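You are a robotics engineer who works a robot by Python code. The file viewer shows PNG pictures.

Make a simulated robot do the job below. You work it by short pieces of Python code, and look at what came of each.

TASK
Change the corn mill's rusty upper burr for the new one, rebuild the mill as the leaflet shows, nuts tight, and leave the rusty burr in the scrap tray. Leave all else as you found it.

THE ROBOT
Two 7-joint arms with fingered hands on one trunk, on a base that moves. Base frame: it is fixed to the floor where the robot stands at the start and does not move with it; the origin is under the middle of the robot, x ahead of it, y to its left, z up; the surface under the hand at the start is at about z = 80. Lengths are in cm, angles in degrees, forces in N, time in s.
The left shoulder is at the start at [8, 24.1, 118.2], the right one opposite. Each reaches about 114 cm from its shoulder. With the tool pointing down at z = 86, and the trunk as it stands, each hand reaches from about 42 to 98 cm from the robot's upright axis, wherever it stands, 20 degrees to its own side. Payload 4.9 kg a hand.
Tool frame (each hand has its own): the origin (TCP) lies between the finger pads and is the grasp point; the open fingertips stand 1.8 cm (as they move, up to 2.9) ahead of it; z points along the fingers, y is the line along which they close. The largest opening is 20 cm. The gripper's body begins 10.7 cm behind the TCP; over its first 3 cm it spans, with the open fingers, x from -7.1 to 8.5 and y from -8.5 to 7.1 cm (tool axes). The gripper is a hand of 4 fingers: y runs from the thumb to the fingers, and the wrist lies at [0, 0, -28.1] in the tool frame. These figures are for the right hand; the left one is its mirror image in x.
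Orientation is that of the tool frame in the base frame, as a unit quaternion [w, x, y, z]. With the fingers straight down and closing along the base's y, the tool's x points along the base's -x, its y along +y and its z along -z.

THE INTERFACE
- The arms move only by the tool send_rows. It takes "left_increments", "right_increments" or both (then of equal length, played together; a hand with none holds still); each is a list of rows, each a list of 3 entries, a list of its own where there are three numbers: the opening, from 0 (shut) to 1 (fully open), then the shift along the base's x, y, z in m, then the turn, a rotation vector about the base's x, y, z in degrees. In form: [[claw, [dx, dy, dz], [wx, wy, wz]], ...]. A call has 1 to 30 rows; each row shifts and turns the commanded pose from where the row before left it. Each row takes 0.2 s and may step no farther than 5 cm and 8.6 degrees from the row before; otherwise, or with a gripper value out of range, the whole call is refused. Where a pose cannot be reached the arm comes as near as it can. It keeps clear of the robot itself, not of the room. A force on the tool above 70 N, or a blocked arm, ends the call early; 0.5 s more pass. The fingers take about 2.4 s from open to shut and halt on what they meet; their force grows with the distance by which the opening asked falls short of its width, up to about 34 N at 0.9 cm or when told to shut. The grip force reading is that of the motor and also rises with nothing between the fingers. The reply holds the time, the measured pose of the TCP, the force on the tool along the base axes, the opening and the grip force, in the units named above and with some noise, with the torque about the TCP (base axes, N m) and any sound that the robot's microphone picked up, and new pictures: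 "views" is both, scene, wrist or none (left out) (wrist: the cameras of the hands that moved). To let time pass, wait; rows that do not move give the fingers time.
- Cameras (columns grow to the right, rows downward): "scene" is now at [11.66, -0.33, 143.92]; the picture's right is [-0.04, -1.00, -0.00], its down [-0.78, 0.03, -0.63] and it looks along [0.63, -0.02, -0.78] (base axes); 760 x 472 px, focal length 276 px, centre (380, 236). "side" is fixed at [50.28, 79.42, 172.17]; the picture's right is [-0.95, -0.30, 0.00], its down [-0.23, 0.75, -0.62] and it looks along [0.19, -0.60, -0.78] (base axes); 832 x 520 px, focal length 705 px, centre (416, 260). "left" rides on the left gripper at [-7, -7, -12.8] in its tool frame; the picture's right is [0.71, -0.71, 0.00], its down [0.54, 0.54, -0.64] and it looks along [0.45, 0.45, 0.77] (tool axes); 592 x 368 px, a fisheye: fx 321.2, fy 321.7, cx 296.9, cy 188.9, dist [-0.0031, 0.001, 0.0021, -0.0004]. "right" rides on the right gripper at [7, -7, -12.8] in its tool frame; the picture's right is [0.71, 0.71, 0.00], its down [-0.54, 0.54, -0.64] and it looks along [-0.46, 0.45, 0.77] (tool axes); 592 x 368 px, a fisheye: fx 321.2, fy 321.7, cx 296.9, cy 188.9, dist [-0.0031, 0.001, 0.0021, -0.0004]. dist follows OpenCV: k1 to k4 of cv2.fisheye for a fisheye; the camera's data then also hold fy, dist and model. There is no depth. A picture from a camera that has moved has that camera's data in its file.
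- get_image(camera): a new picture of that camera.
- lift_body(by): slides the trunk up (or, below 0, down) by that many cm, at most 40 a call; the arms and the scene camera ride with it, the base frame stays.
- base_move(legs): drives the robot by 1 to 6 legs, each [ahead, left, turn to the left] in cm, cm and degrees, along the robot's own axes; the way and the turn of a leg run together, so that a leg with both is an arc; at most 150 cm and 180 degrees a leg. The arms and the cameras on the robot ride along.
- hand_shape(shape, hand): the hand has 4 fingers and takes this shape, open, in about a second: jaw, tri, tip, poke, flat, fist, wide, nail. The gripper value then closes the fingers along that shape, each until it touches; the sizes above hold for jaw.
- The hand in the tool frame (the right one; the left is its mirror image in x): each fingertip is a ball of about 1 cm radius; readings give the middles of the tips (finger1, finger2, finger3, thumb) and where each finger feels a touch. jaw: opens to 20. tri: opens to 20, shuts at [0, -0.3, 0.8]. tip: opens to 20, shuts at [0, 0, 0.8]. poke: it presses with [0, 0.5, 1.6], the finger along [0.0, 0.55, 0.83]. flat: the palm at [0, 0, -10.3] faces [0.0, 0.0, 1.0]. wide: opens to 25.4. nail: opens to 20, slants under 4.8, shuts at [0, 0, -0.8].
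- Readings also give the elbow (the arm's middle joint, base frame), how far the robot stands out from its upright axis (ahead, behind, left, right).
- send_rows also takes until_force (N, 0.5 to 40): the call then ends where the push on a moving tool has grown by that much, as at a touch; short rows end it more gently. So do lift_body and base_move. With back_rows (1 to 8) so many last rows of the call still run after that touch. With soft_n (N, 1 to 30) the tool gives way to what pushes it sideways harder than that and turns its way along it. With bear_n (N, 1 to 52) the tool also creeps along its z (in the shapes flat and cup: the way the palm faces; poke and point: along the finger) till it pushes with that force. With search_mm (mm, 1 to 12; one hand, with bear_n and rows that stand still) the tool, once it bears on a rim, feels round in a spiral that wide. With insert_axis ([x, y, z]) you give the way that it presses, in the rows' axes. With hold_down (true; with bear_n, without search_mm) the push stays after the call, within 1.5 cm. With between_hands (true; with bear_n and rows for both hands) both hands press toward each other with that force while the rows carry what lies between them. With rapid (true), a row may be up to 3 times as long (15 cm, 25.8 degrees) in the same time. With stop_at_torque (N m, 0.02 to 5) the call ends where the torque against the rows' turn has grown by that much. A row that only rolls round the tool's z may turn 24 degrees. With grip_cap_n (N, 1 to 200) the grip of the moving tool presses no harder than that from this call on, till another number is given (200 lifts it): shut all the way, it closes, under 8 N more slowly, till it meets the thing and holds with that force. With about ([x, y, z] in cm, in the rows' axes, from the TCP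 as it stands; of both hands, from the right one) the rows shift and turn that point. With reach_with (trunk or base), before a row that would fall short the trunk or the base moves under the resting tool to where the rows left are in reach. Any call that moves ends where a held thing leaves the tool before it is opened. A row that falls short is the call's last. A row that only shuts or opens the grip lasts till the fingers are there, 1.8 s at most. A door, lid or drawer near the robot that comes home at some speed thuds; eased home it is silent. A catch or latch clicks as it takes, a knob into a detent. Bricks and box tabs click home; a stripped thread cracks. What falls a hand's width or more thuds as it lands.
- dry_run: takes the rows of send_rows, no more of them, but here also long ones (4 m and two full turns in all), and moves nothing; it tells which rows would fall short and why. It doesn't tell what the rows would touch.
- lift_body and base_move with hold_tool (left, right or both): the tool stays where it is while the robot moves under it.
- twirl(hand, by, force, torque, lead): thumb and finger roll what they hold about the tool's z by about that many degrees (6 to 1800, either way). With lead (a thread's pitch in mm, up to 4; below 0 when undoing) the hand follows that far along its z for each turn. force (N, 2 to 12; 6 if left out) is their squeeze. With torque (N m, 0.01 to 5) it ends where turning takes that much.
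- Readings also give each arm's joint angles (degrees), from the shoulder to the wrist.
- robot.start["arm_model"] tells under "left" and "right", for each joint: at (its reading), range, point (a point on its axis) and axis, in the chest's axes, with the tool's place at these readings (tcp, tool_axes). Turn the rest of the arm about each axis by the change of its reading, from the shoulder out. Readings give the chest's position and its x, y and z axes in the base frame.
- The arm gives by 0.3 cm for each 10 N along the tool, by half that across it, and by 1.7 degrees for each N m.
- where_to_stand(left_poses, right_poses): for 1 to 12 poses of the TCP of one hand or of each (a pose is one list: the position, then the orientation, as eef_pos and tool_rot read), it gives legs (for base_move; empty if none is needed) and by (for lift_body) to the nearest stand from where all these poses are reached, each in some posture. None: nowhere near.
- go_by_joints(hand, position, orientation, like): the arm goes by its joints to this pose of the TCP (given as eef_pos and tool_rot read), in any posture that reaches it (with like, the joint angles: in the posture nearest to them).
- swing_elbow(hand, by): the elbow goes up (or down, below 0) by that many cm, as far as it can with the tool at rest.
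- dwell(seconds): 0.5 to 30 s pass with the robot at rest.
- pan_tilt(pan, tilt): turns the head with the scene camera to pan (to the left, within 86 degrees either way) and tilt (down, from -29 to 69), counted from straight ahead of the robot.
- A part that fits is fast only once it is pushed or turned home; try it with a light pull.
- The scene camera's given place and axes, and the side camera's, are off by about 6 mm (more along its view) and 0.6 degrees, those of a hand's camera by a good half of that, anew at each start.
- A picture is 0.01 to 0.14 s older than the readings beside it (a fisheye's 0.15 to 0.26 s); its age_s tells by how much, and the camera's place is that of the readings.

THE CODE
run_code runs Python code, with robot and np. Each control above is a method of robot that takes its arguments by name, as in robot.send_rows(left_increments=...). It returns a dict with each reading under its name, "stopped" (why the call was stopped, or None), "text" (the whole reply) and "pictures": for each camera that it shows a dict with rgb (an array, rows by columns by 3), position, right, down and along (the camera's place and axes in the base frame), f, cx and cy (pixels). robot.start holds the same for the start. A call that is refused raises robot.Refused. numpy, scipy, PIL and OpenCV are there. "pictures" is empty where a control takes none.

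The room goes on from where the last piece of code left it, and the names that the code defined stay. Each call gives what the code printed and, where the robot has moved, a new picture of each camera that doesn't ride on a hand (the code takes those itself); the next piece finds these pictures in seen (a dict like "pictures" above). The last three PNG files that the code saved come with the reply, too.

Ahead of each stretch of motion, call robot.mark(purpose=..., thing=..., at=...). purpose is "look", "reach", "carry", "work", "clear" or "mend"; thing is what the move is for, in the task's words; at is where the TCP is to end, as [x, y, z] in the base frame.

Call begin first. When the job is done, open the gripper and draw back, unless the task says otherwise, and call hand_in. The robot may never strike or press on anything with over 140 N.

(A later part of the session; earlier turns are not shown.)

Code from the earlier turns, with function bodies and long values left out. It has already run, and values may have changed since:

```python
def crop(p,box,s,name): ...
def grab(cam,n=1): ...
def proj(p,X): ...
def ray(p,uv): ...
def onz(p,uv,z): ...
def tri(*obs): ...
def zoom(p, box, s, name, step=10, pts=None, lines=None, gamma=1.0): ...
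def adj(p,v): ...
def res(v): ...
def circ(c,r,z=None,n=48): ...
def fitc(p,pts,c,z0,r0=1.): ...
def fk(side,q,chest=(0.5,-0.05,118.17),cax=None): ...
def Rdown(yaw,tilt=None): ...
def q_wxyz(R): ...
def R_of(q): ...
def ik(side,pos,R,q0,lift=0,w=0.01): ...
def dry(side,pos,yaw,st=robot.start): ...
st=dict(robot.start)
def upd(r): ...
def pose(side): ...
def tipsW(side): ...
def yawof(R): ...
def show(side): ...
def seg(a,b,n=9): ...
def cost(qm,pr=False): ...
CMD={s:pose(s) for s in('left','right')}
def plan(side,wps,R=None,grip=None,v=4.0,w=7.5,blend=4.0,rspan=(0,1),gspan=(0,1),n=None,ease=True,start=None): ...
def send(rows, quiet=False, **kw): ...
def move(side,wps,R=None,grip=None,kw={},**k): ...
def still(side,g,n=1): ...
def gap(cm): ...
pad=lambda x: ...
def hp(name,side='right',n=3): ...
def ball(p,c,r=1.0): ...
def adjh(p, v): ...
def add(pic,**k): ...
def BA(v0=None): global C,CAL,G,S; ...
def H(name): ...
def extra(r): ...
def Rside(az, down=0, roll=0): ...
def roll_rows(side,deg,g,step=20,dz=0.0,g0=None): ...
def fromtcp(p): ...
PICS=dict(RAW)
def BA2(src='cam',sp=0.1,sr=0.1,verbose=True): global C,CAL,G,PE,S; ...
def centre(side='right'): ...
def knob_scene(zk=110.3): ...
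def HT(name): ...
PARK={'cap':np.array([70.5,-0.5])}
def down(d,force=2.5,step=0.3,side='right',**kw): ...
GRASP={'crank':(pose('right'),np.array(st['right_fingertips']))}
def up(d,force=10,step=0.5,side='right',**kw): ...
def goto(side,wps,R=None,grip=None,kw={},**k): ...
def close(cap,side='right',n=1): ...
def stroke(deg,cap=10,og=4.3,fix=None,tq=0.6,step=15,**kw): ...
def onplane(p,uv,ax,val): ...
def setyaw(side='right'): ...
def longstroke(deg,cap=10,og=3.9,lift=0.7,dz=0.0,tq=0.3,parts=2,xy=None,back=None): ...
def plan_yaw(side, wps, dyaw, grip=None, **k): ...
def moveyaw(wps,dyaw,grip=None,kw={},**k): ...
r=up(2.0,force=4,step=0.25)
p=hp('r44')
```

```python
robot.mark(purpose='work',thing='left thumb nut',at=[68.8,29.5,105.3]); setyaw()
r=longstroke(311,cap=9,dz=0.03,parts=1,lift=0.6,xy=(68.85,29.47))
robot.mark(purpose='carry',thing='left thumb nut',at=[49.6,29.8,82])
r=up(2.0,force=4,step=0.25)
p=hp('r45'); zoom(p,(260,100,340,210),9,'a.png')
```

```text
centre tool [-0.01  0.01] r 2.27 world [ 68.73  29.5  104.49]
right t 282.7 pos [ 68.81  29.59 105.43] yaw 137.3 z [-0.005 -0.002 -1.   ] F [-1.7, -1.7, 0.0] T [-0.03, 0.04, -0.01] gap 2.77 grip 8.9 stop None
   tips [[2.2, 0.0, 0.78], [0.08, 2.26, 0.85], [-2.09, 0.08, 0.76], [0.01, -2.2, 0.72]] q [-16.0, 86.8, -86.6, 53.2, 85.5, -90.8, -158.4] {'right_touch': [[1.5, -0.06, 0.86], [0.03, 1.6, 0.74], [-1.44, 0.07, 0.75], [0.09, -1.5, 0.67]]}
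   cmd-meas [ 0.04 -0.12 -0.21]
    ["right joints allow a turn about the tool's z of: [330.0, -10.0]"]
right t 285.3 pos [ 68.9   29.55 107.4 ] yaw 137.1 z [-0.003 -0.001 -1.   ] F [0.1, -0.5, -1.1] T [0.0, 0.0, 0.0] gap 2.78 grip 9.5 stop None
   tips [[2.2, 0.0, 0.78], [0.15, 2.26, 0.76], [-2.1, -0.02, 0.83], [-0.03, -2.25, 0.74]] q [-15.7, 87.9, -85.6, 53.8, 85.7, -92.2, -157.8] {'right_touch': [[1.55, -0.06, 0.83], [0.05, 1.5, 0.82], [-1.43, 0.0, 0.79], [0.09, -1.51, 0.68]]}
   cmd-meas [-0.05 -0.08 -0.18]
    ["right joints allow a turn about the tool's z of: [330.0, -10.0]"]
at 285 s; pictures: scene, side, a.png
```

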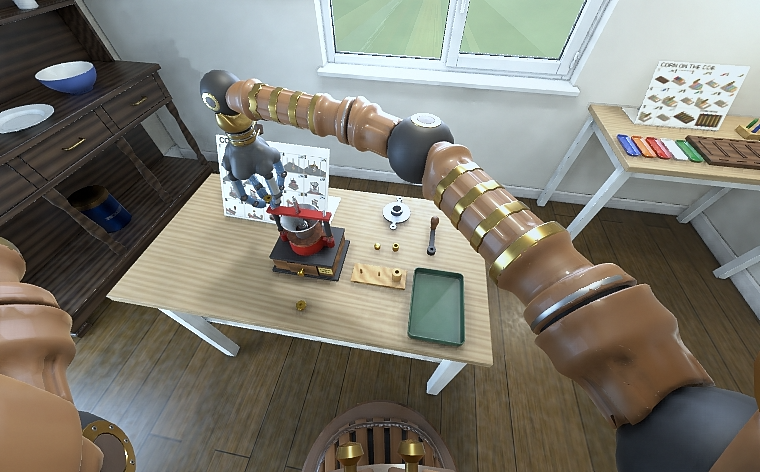

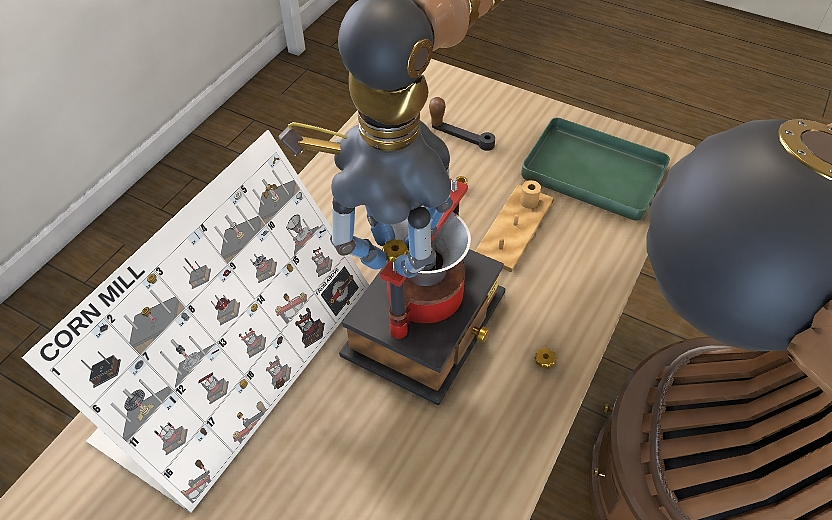

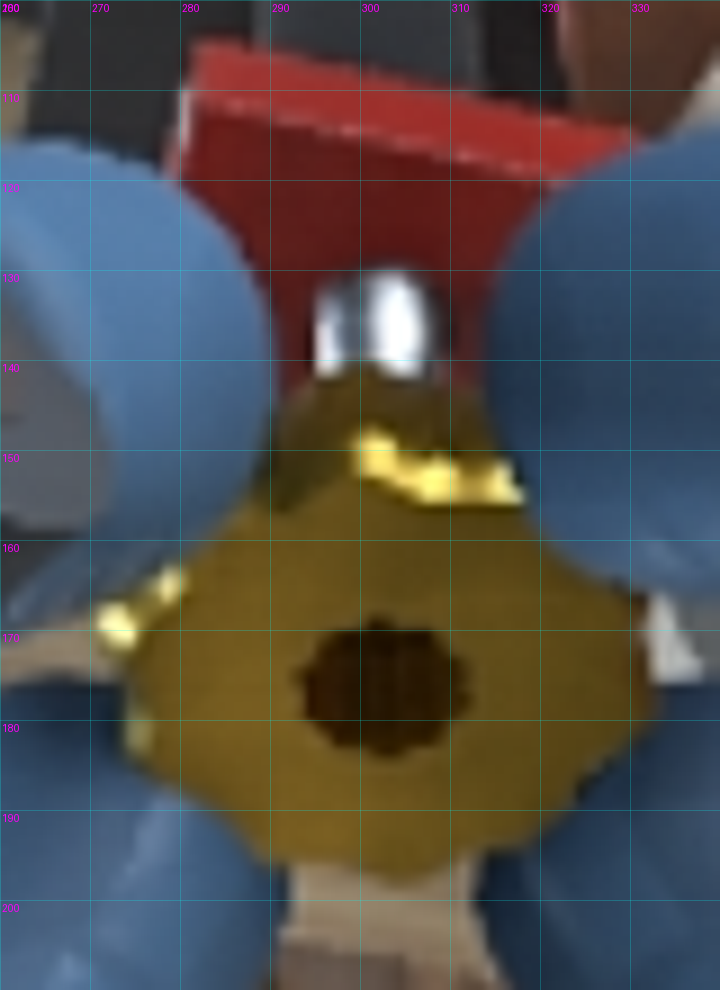

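```python
RL=np.array([68.80,29.51]); RR=np.array([65.66,14.24]); M=(RL+RR)/2; U=(RL-RR)/np.linalg.norm(RL-RR); V=np.array([U[1],-U[0]]); print(M,U,np.degrees(np.arctan2(U[1],U[0])))
moveyaw([(68.7,29.55,111),(49.6,29.8,107),(49.6,29.8,83.0)],-104,blend=[2,9],rspan=(0.1,0.95),kw=dict(quiet=True))
down(1.8,force=2.5); PARK['nutL']=pose('right'); setyaw()
robot.mark(purpose='clear',thing='left thumb nut',at=[49.6,29.8,85.5])
send({'right':still('right',gap(4.4),1)},quiet=True)
move('right',[np.r_[PARK['nutL'][0][:2],85.5]],v=2.5,kw=dict(quiet=True))
p=hp('nutL_parked'); zoom(p,(200,20,420,220),4,'a.png')
robot.mark(purpose='reach',thing='bridge',at=[M[0],M[1],103.3])
moveyaw([(49.8,29,113),(M[0],M[1],115),(M[0],M[1],110.5)],-56.6-yawof(CMD['right'][1]),gap(5.6),blend=[10,3],rspan=(0.1,0.85))
p=hp('r46'); zoom(p,(130,30,470,250),3.5,'b.png')
s=grab('side',3); PICS['s5']=s
```

```text
[67.23  21.875] [0.20141763 0.97950546] 78.38012986238232
right t 291.2 pos [49.59 29.94 82.01] yaw 33.5 z [ 0.001 -0.002 -1.   ] F [-0.2, -0.4, 0.3] T [0.03, -0.01, -0.01] gap 2.72 grip 9.0 stop stopped in row 6 (right hand): the force on the tool changed by as much as was asked; the commanded pose now lies on the row's line, as far along as the tool got
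   tips [[2.18, -0.15, 0.81], [-0.05, 2.18, 0.81], [-2.23, 0.01, 0.78], [-0.03, -2.25, 0.74]] q [-12.5, 67.7, -94.0, 78.3, 68.6, -82.0, -30.5] {'right_touch': [[1.53, -0.13, 0.84], [-0.02, 1.47, 0.8], [-1.41, -0.04, 0.75], [0.17, -1.6, 0.72]]}
   cmd-meas [0. 0. 0.]
    ["right joints allow a turn about the tool's z of: [230.0, -140.0]", "stopped in row 6 (right hand): the force on the tool changed by as much as was asked; the commanded pose now lies on the row's line, as far along as the tool got"]
right t 296.9 pos [ 67.22  21.9  110.46] yaw -56.9 z [ 0.001 -0.003 -1.   ] F [-0.6, 0.1, 0.1] T [0.0, -0.01, 0.0] gap 5.32 grip 0.1 stop None
   tips [[3.72, 0.05, 0.74], [0.05, 3.62, 0.81], [-3.66, -0.02, 0.91], [-0.01, -3.83, 0.95]] q [-3.9, 89.1, -80.6, 71.7, 85.9, -98.6, 42.1] {}
   cmd-meas [ 0.01 -0.02  0.04]
    ["right joints allow a turn about the tool's z of: [130.0, -210.0]"]
at 297 s; pictures: scene, side, a.png, b.png
```

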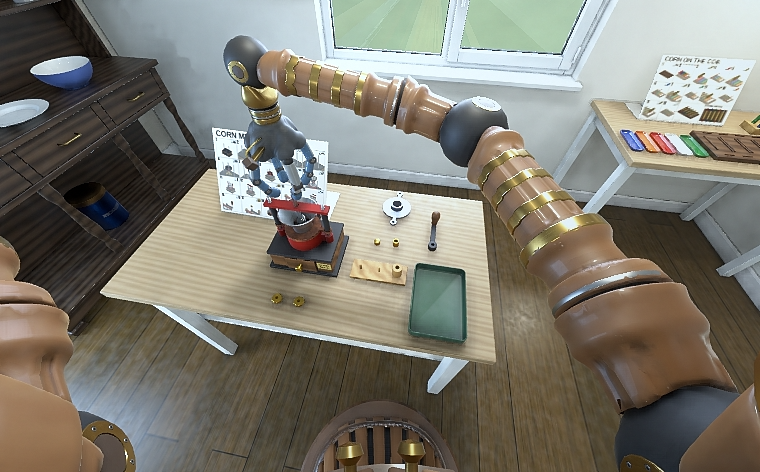

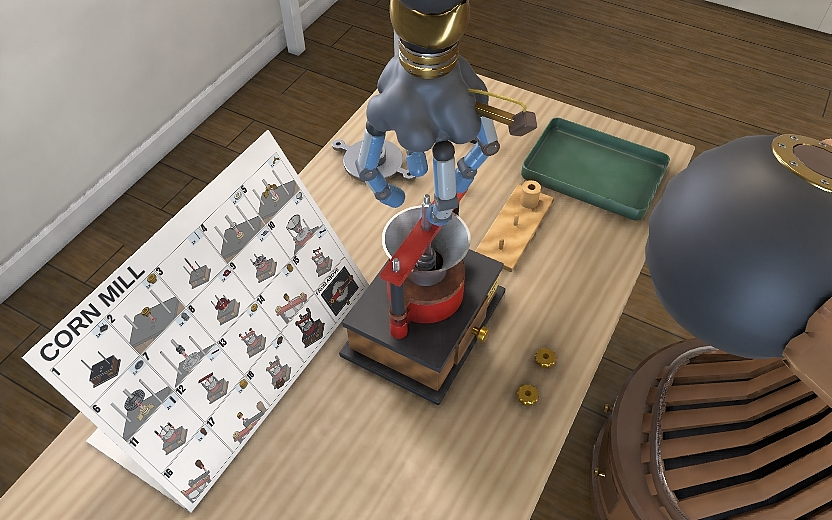

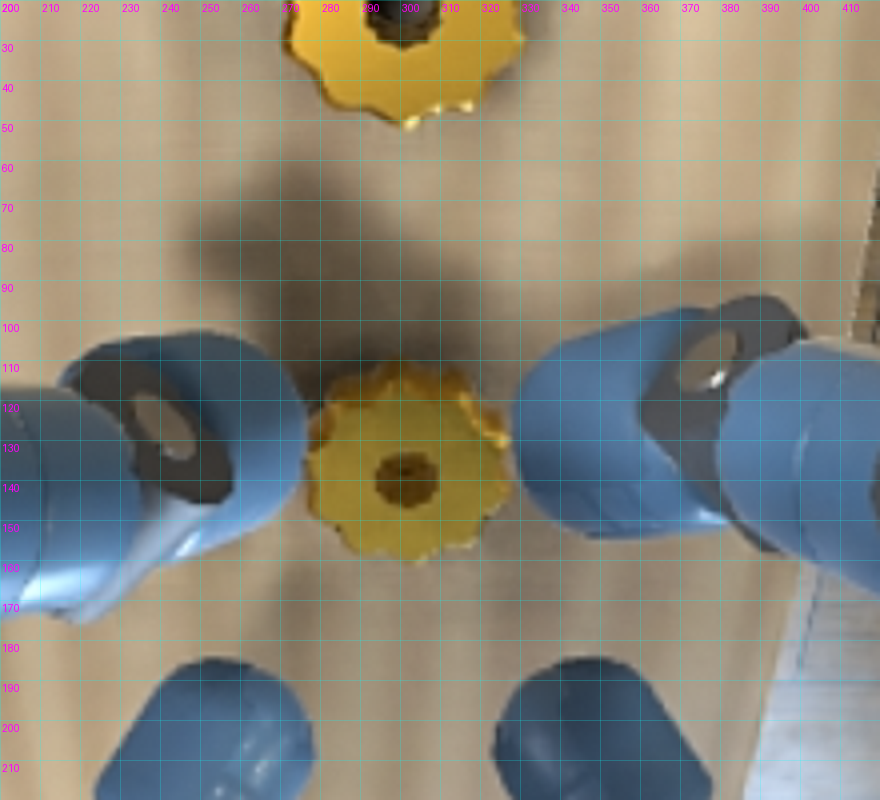

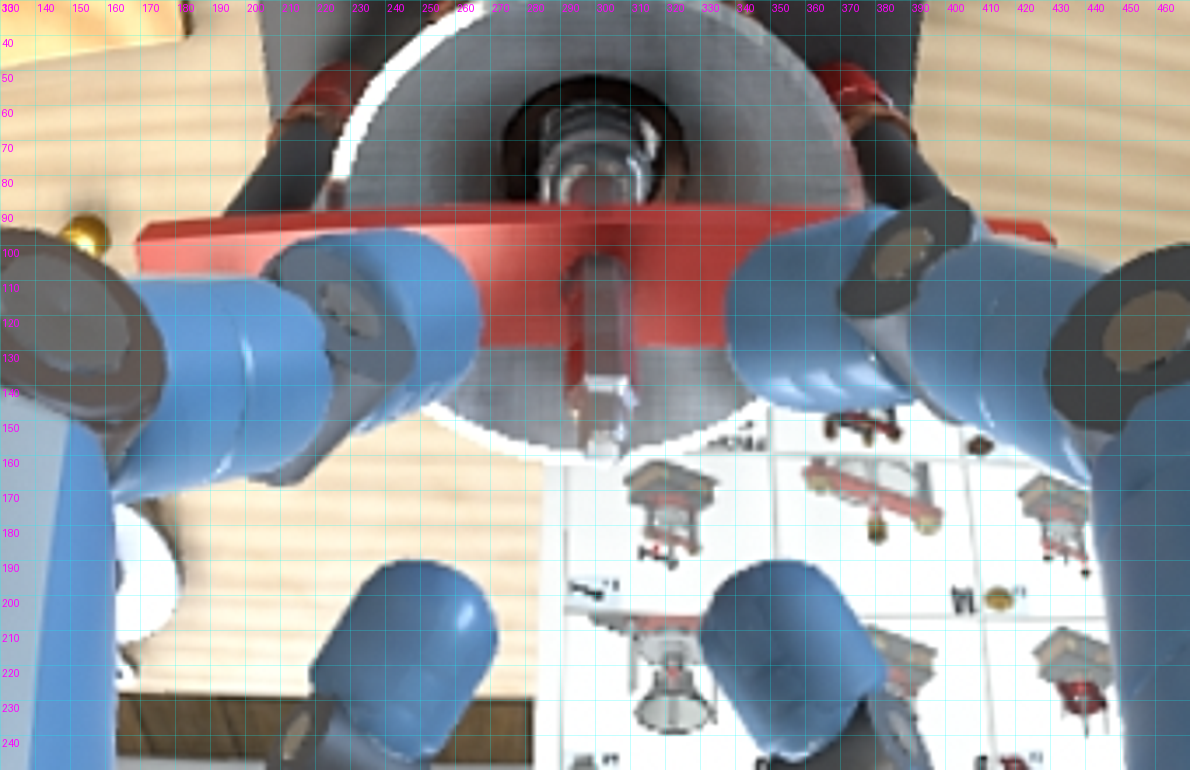

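```python
move('right',[(M[0],M[1],103.3)],grip=gap(6.2),gspan=(0,0.4),v=2.0,kw=dict(until_force=3))
p=hp('r47'); zoom(p,(130,60,470,280),3.5,'a.png')
close(14,n=2); centre()
p=hp('r48'); zoom(p,(130,60,470,280),3.5,'b.png')
zoom(grab('side',2),(370,150,490,290),8,'c.png',step=0)
```

```text
right t 300.2 pos [ 67.32  21.79 103.25] yaw -56.7 z [-0.    -0.004 -1.   ] F [-0.4, 0.0, 0.2] T [0.0, 0.0, -0.02] gap 5.94 grip 0.0 stop None
   tips [[4.04, 0.03, 0.9], [0.01, 4.04, 0.93], [-3.96, 0.02, 0.81], [0.0, -4.05, 0.93]] q [-3.7, 83.7, -83.2, 72.0, 81.6, -94.4, 41.8] {}
   cmd-meas [-0.09  0.09  0.05]
    ["right joints allow a turn about the tool's z of: [130.0, -210.0]"]
right t 301.8 pos [ 67.3   21.9  103.16] yaw -56.9 z [-0.    -0.004 -1.   ] F [-1.2, -0.7, -0.1] T [0.0, 0.02, -0.06] gap 4.37 grip 14.1 stop None
   tips [[2.69, -0.24, 0.66], [-0.26, 2.83, 0.67], [-2.87, 0.13, 0.68], [0.01, -2.95, 0.76]] q [-3.7, 83.6, -83.3, 72.0, 81.6, -94.4, 41.9] {'right_touch': [[2.28, 0.3, 0.51], [0.27, 2.3, 0.6], [-2.27, -0.29, 0.76], [-0.52, -2.39, 0.68]]}
   cmd-meas [-0.07 -0.02  0.14]
    ["right joints allow a turn about the tool's z of: [130.0, -210.0]"]
   centre tool [-0.09 -0.06] r 2.84 world [ 67.3   21.79 102.47]
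at 302 s; pictures: scene, side, a.png, b.png, c.png
```

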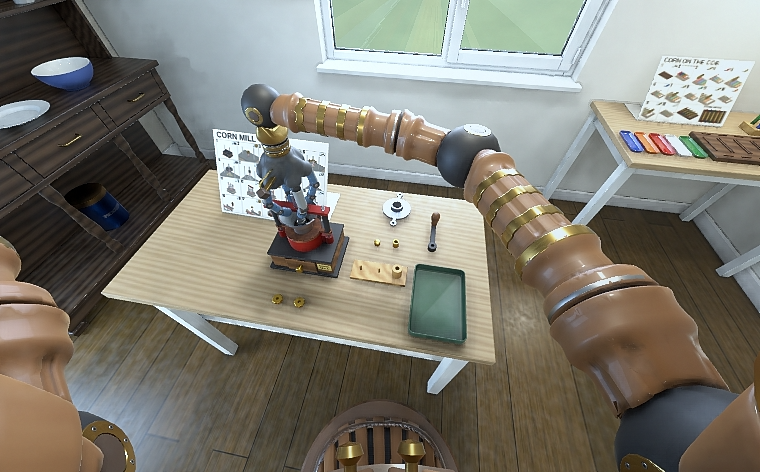

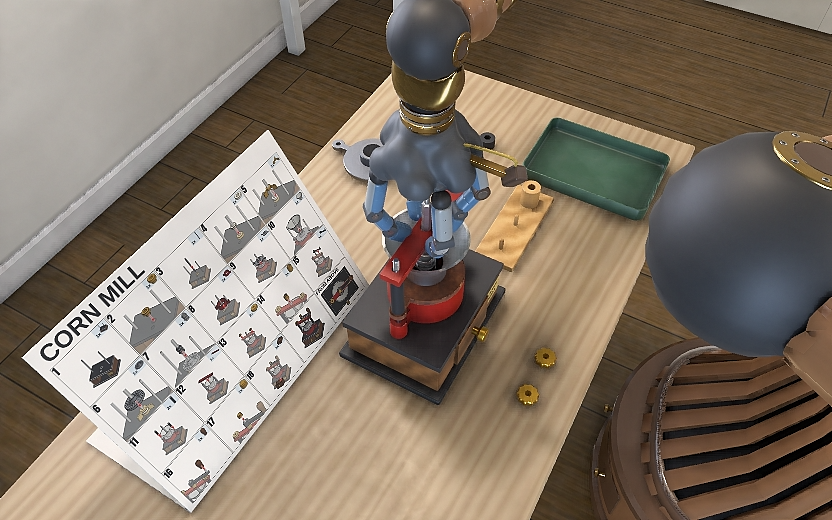

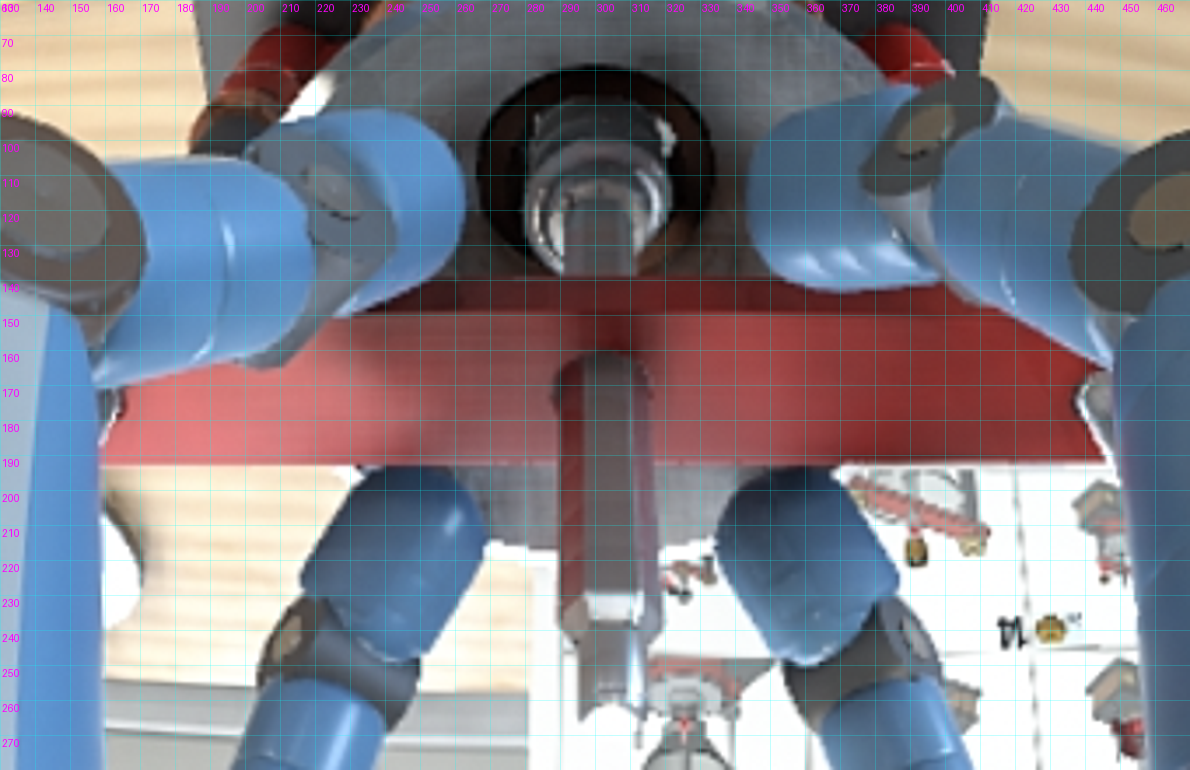

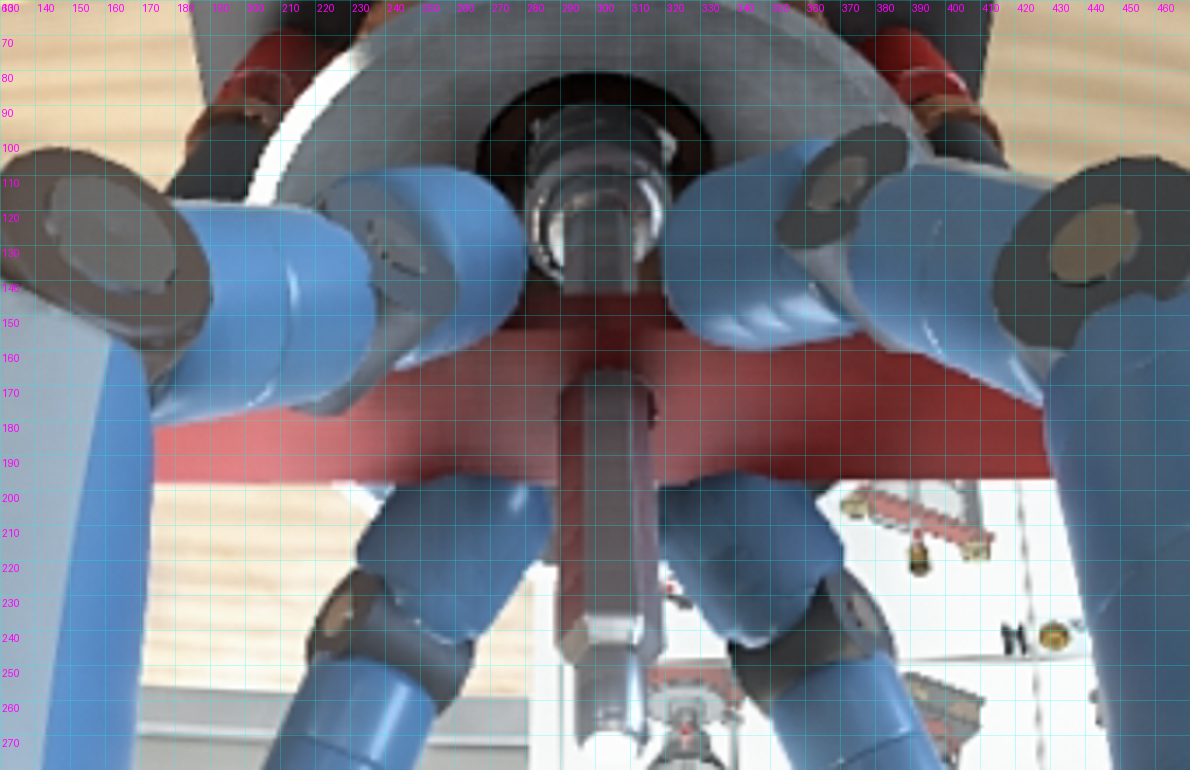

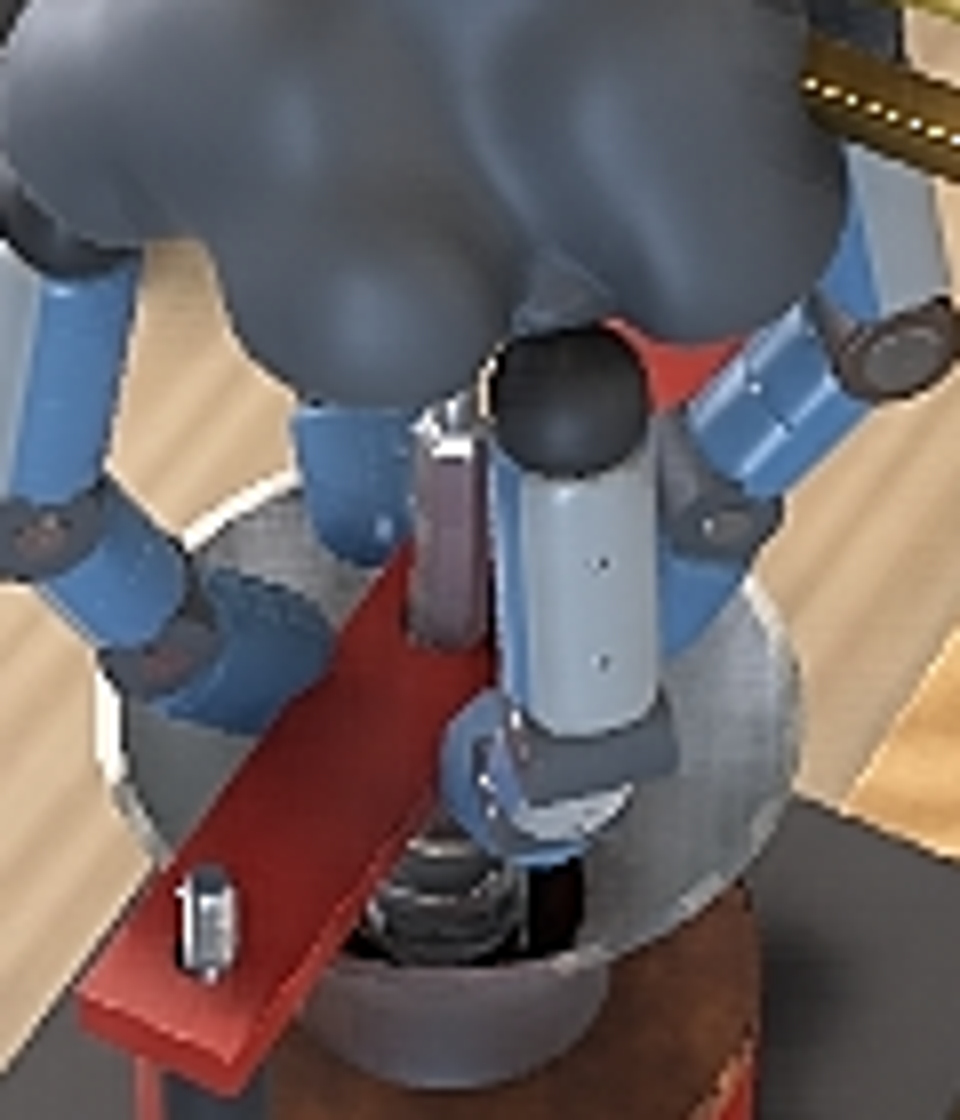

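```python
GRASP['bridge']=(pose('right'),np.array(st['right_fingertips']))
robot.mark(purpose='carry',thing='bridge',at=[56.9,-7.1,86.6])
up(8.0,force=7,step=0.5); centre()
p=hp('r49'); zoom(p,(130,30,470,280),3.5,'a.png')
s=grab('side',3); PICS['s6']=s; zoom(s,(360,110,500,330),6,'b.png',step=10)
```

```text
right t 306.3 pos [ 67.17  21.89 111.21] yaw -56.8 z [ 0.001 -0.007 -1.   ] F [-0.1, -0.1, -4.2] T [0.01, 0.0, 0.0] gap 4.33 grip 14.0 stop None
   tips [[2.73, -0.25, 0.64], [-0.12, 2.81, 0.62], [-2.87, 0.13, 0.68], [0.01, -2.95, 0.76]] q [-4.0, 89.4, -80.4, 71.8, 86.1, -98.9, 42.2] {'right_touch': [[2.31, 0.3, 0.73], [0.34, 2.22, 0.53], [-2.33, -0.3, 0.64], [-0.46, -2.45, 0.72]]}
   cmd-meas [ 0.06 -0.02  0.09]
    ["right joints allow a turn about the tool's z of: [130.0, -210.0]"]
   centre tool [-0.07 -0.07] r 2.84 world [ 67.15  21.79 110.54]
at 306 s; pictures: scene, side, a.png, b.png
```

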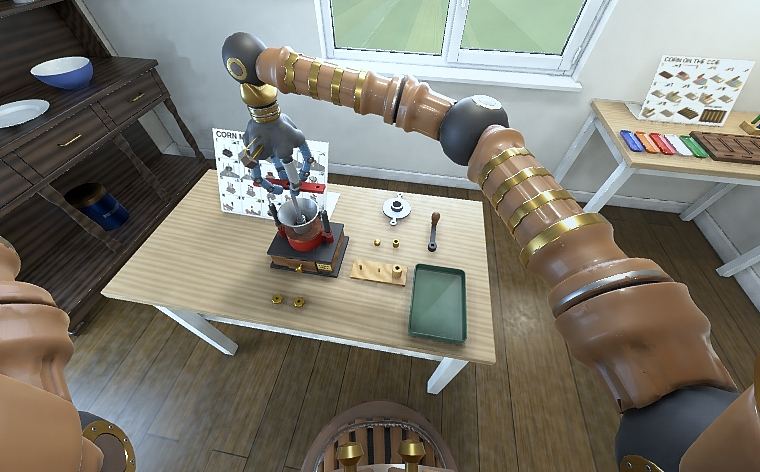

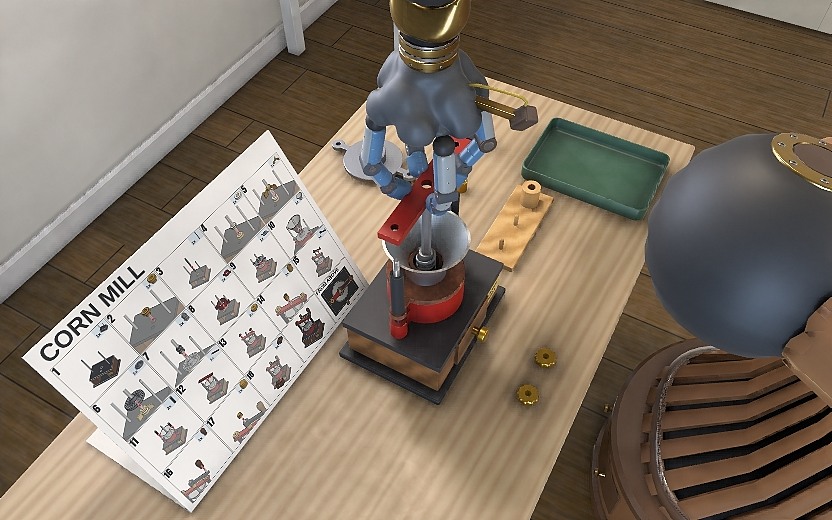

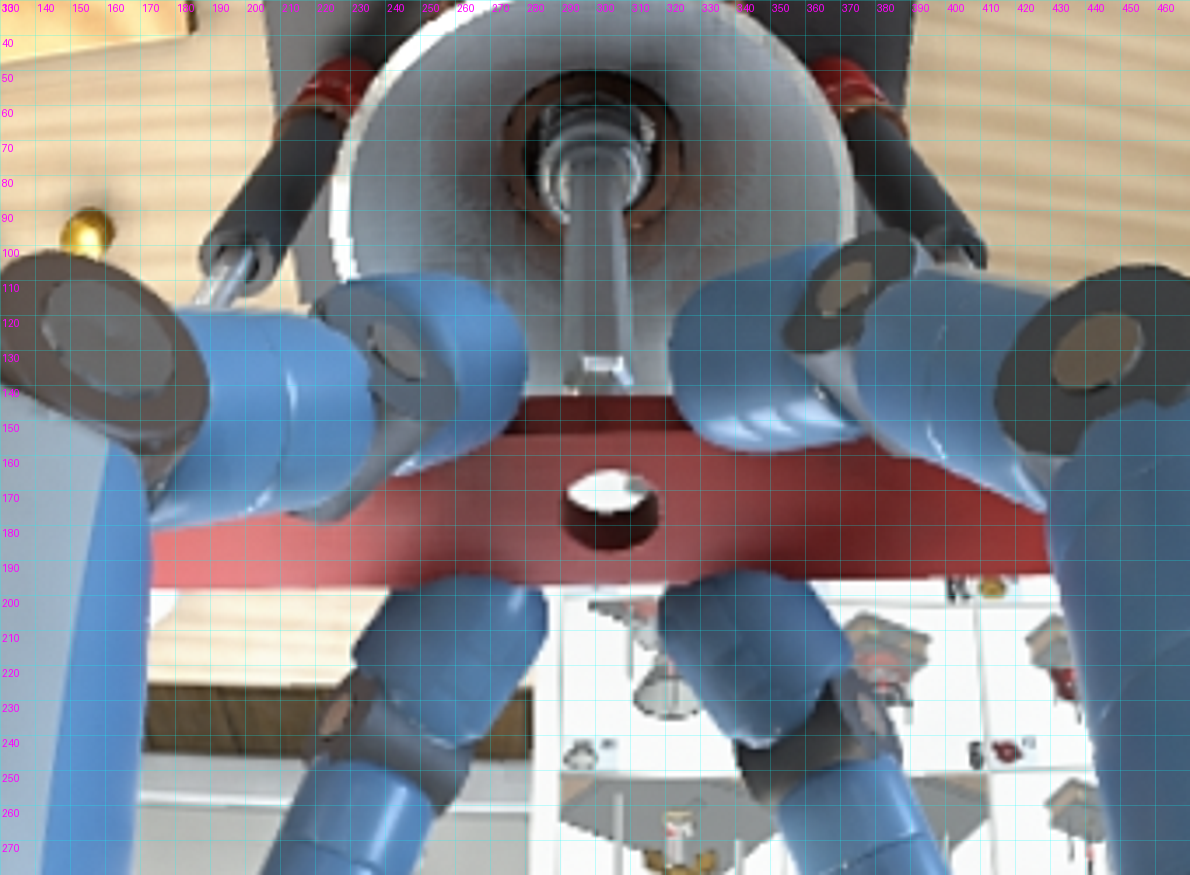

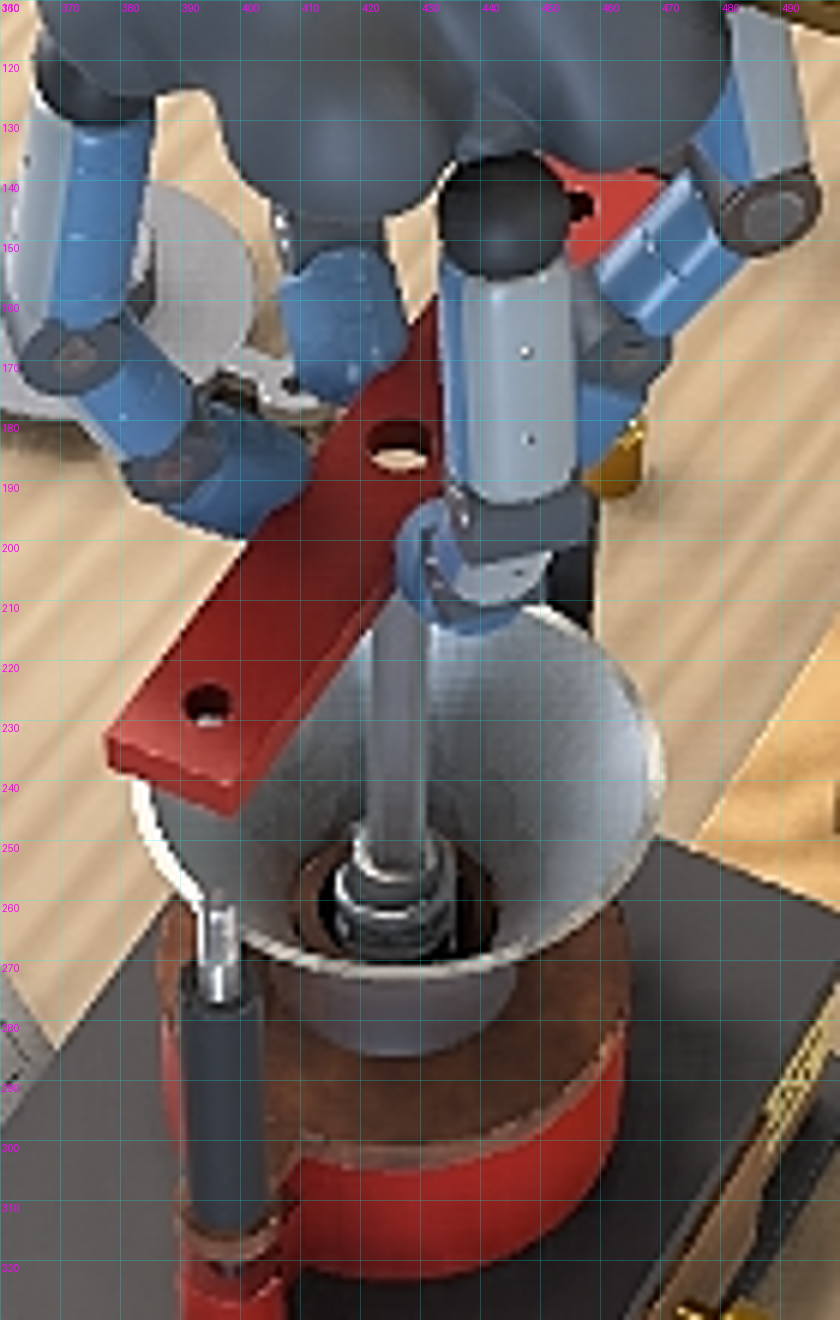

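```python
NR=np.array([48.12,23.13]); NL=np.array([49.59,29.94])
for nm,uv in (('nutR_parked',(299,143)),('nutL_parked',(301.7,139.8))): print(nm,onz(HT(nm),uv,81.5).round(2))
print('nutR seen from nutL',onz(HT('nutL_parked'),(300.8,21),81.5).round(2))
BP=(NR+NL)/2
robot.mark(purpose='carry',thing='bridge',at=[BP[0],BP[1],82.7])
move('right',[(67.2,21.9,113.5),(BP[0],BP[1],110),(BP[0],BP[1],85.0)],blend=[1.5,8],v=3.2)
p=hp('r50'); zoom(p,(130,30,470,280),3.5,'a.png')
zoom(grab('side',2),(470,290,620,460),6,'b.png',step=10)
```

```text
nutR_parked [48.56 23.53 81.5 ]
nutL_parked [49.56 30.1  81.5 ]
nutR seen from nutL [48.24 23.07 81.5 ]
right t 310.9 pos [48.85 26.59 84.97] yaw -56.8 z [ 0.001 -0.007 -1.   ] F [-0.1, 0.2, -4.0] T [0.0, 0.01, 0.0] gap 4.31 grip 13.8 stop None
   tips [[2.73, -0.25, 0.64], [-0.12, 2.81, 0.62], [-2.87, 0.13, 0.68], [0.01, -2.95, 0.76]] q [-7.1, 71.8, -95.6, 88.1, 71.6, -84.1, 63.9] {'right_touch': [[2.36, 0.29, 0.71], [0.41, 2.25, 0.69], [-2.35, -0.29, 0.85], [-0.49, -2.39, 0.72]]}
   cmd-meas [ 0.01 -0.05  0.03]
    ["right joints allow a turn about the tool's z of: [130.0, -230.0]"]
at 311 s; pictures: scene, side, a.png, b.png
```

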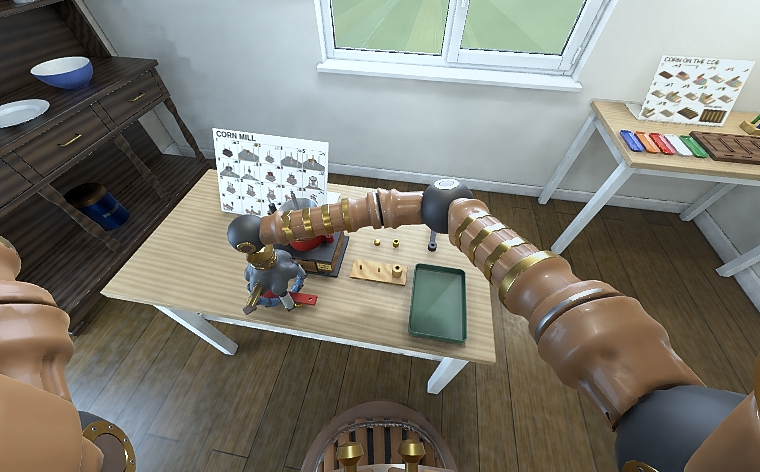

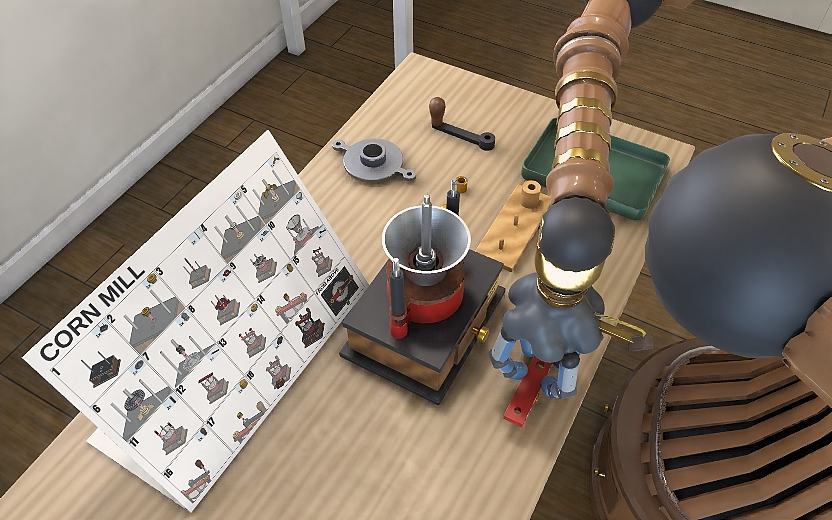

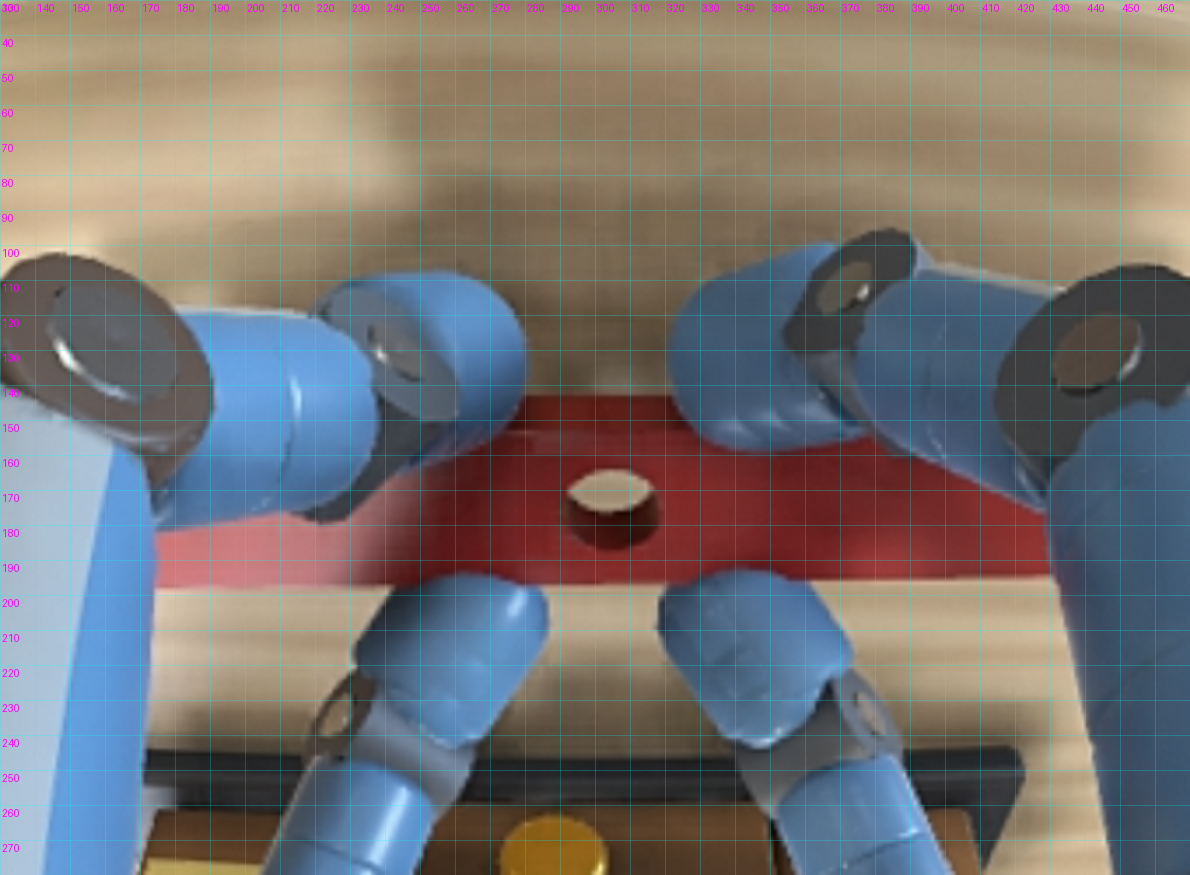

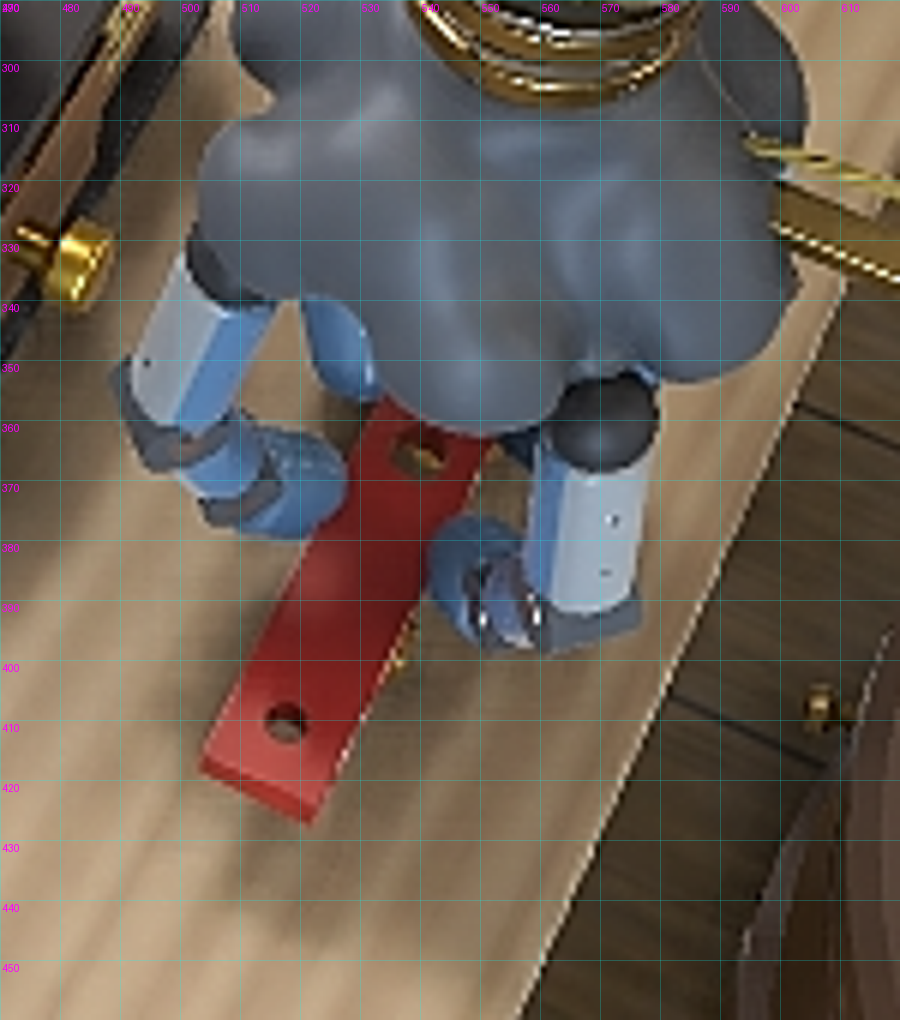

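```python
s5=adj(PICS['s5'],CAL[:6]); zoom(s5,(505,335,570,415),10,'c.png')
a=onz(s5,(545.6,356.2),81.5); b=onz(s5,(527.9,392.6),81.5); print(a,b,(a+b)/2)
send({'right':[[0.0,[0.0003,0,-0.003],[0,0,0]]]*2+[[0.0,[0,0,-0.003],[0,0,0]]]*8},until_force=5)
p=hp('r51'); zoom(p,(130,30,470,280),3.5,'a.png')
```

```text
[48.23334031 22.73694287 81.5       ] [49.55113182 29.41420409 81.5       ] [48.89223607 26.07557348 81.5       ]
right t 313.2 pos [48.96 26.4  82.94] yaw -56.8 z [ 0.002 -0.005 -1.   ] F [-0.1, -0.3, -2.2] T [0.03, -0.06, 0.02] gap 4.33 grip 14.0 stop stopped in row 9 (right hand): the force on the tool changed by as much as was asked; the commanded pose now lies on the row's line, as far along as the tool got
   tips [[2.86, -0.16, 0.64], [-0.09, 2.81, 0.59], [-2.87, 0.13, 0.68], [0.01, -2.95, 0.76]] q [-7.1, 70.2, -96.2, 86.9, 70.1, -83.1, 63.2] {'right_touch': [[2.23, 0.27, 0.58], [0.41, 2.28, 0.7], [-2.28, -0.21, 0.66], [-0.52, -2.42, 0.67]]}
   cmd-meas [0. 0. 0.]
    ["right joints allow a turn about the tool's z of: [140.0, -230.0]", "stopped in row 9 (right hand): the force on the tool changed by as much as was asked; the commanded pose now lies on the row's line, as far along as the tool got"]
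at 313 s; pictures: scene, side, c.png, a.png
```

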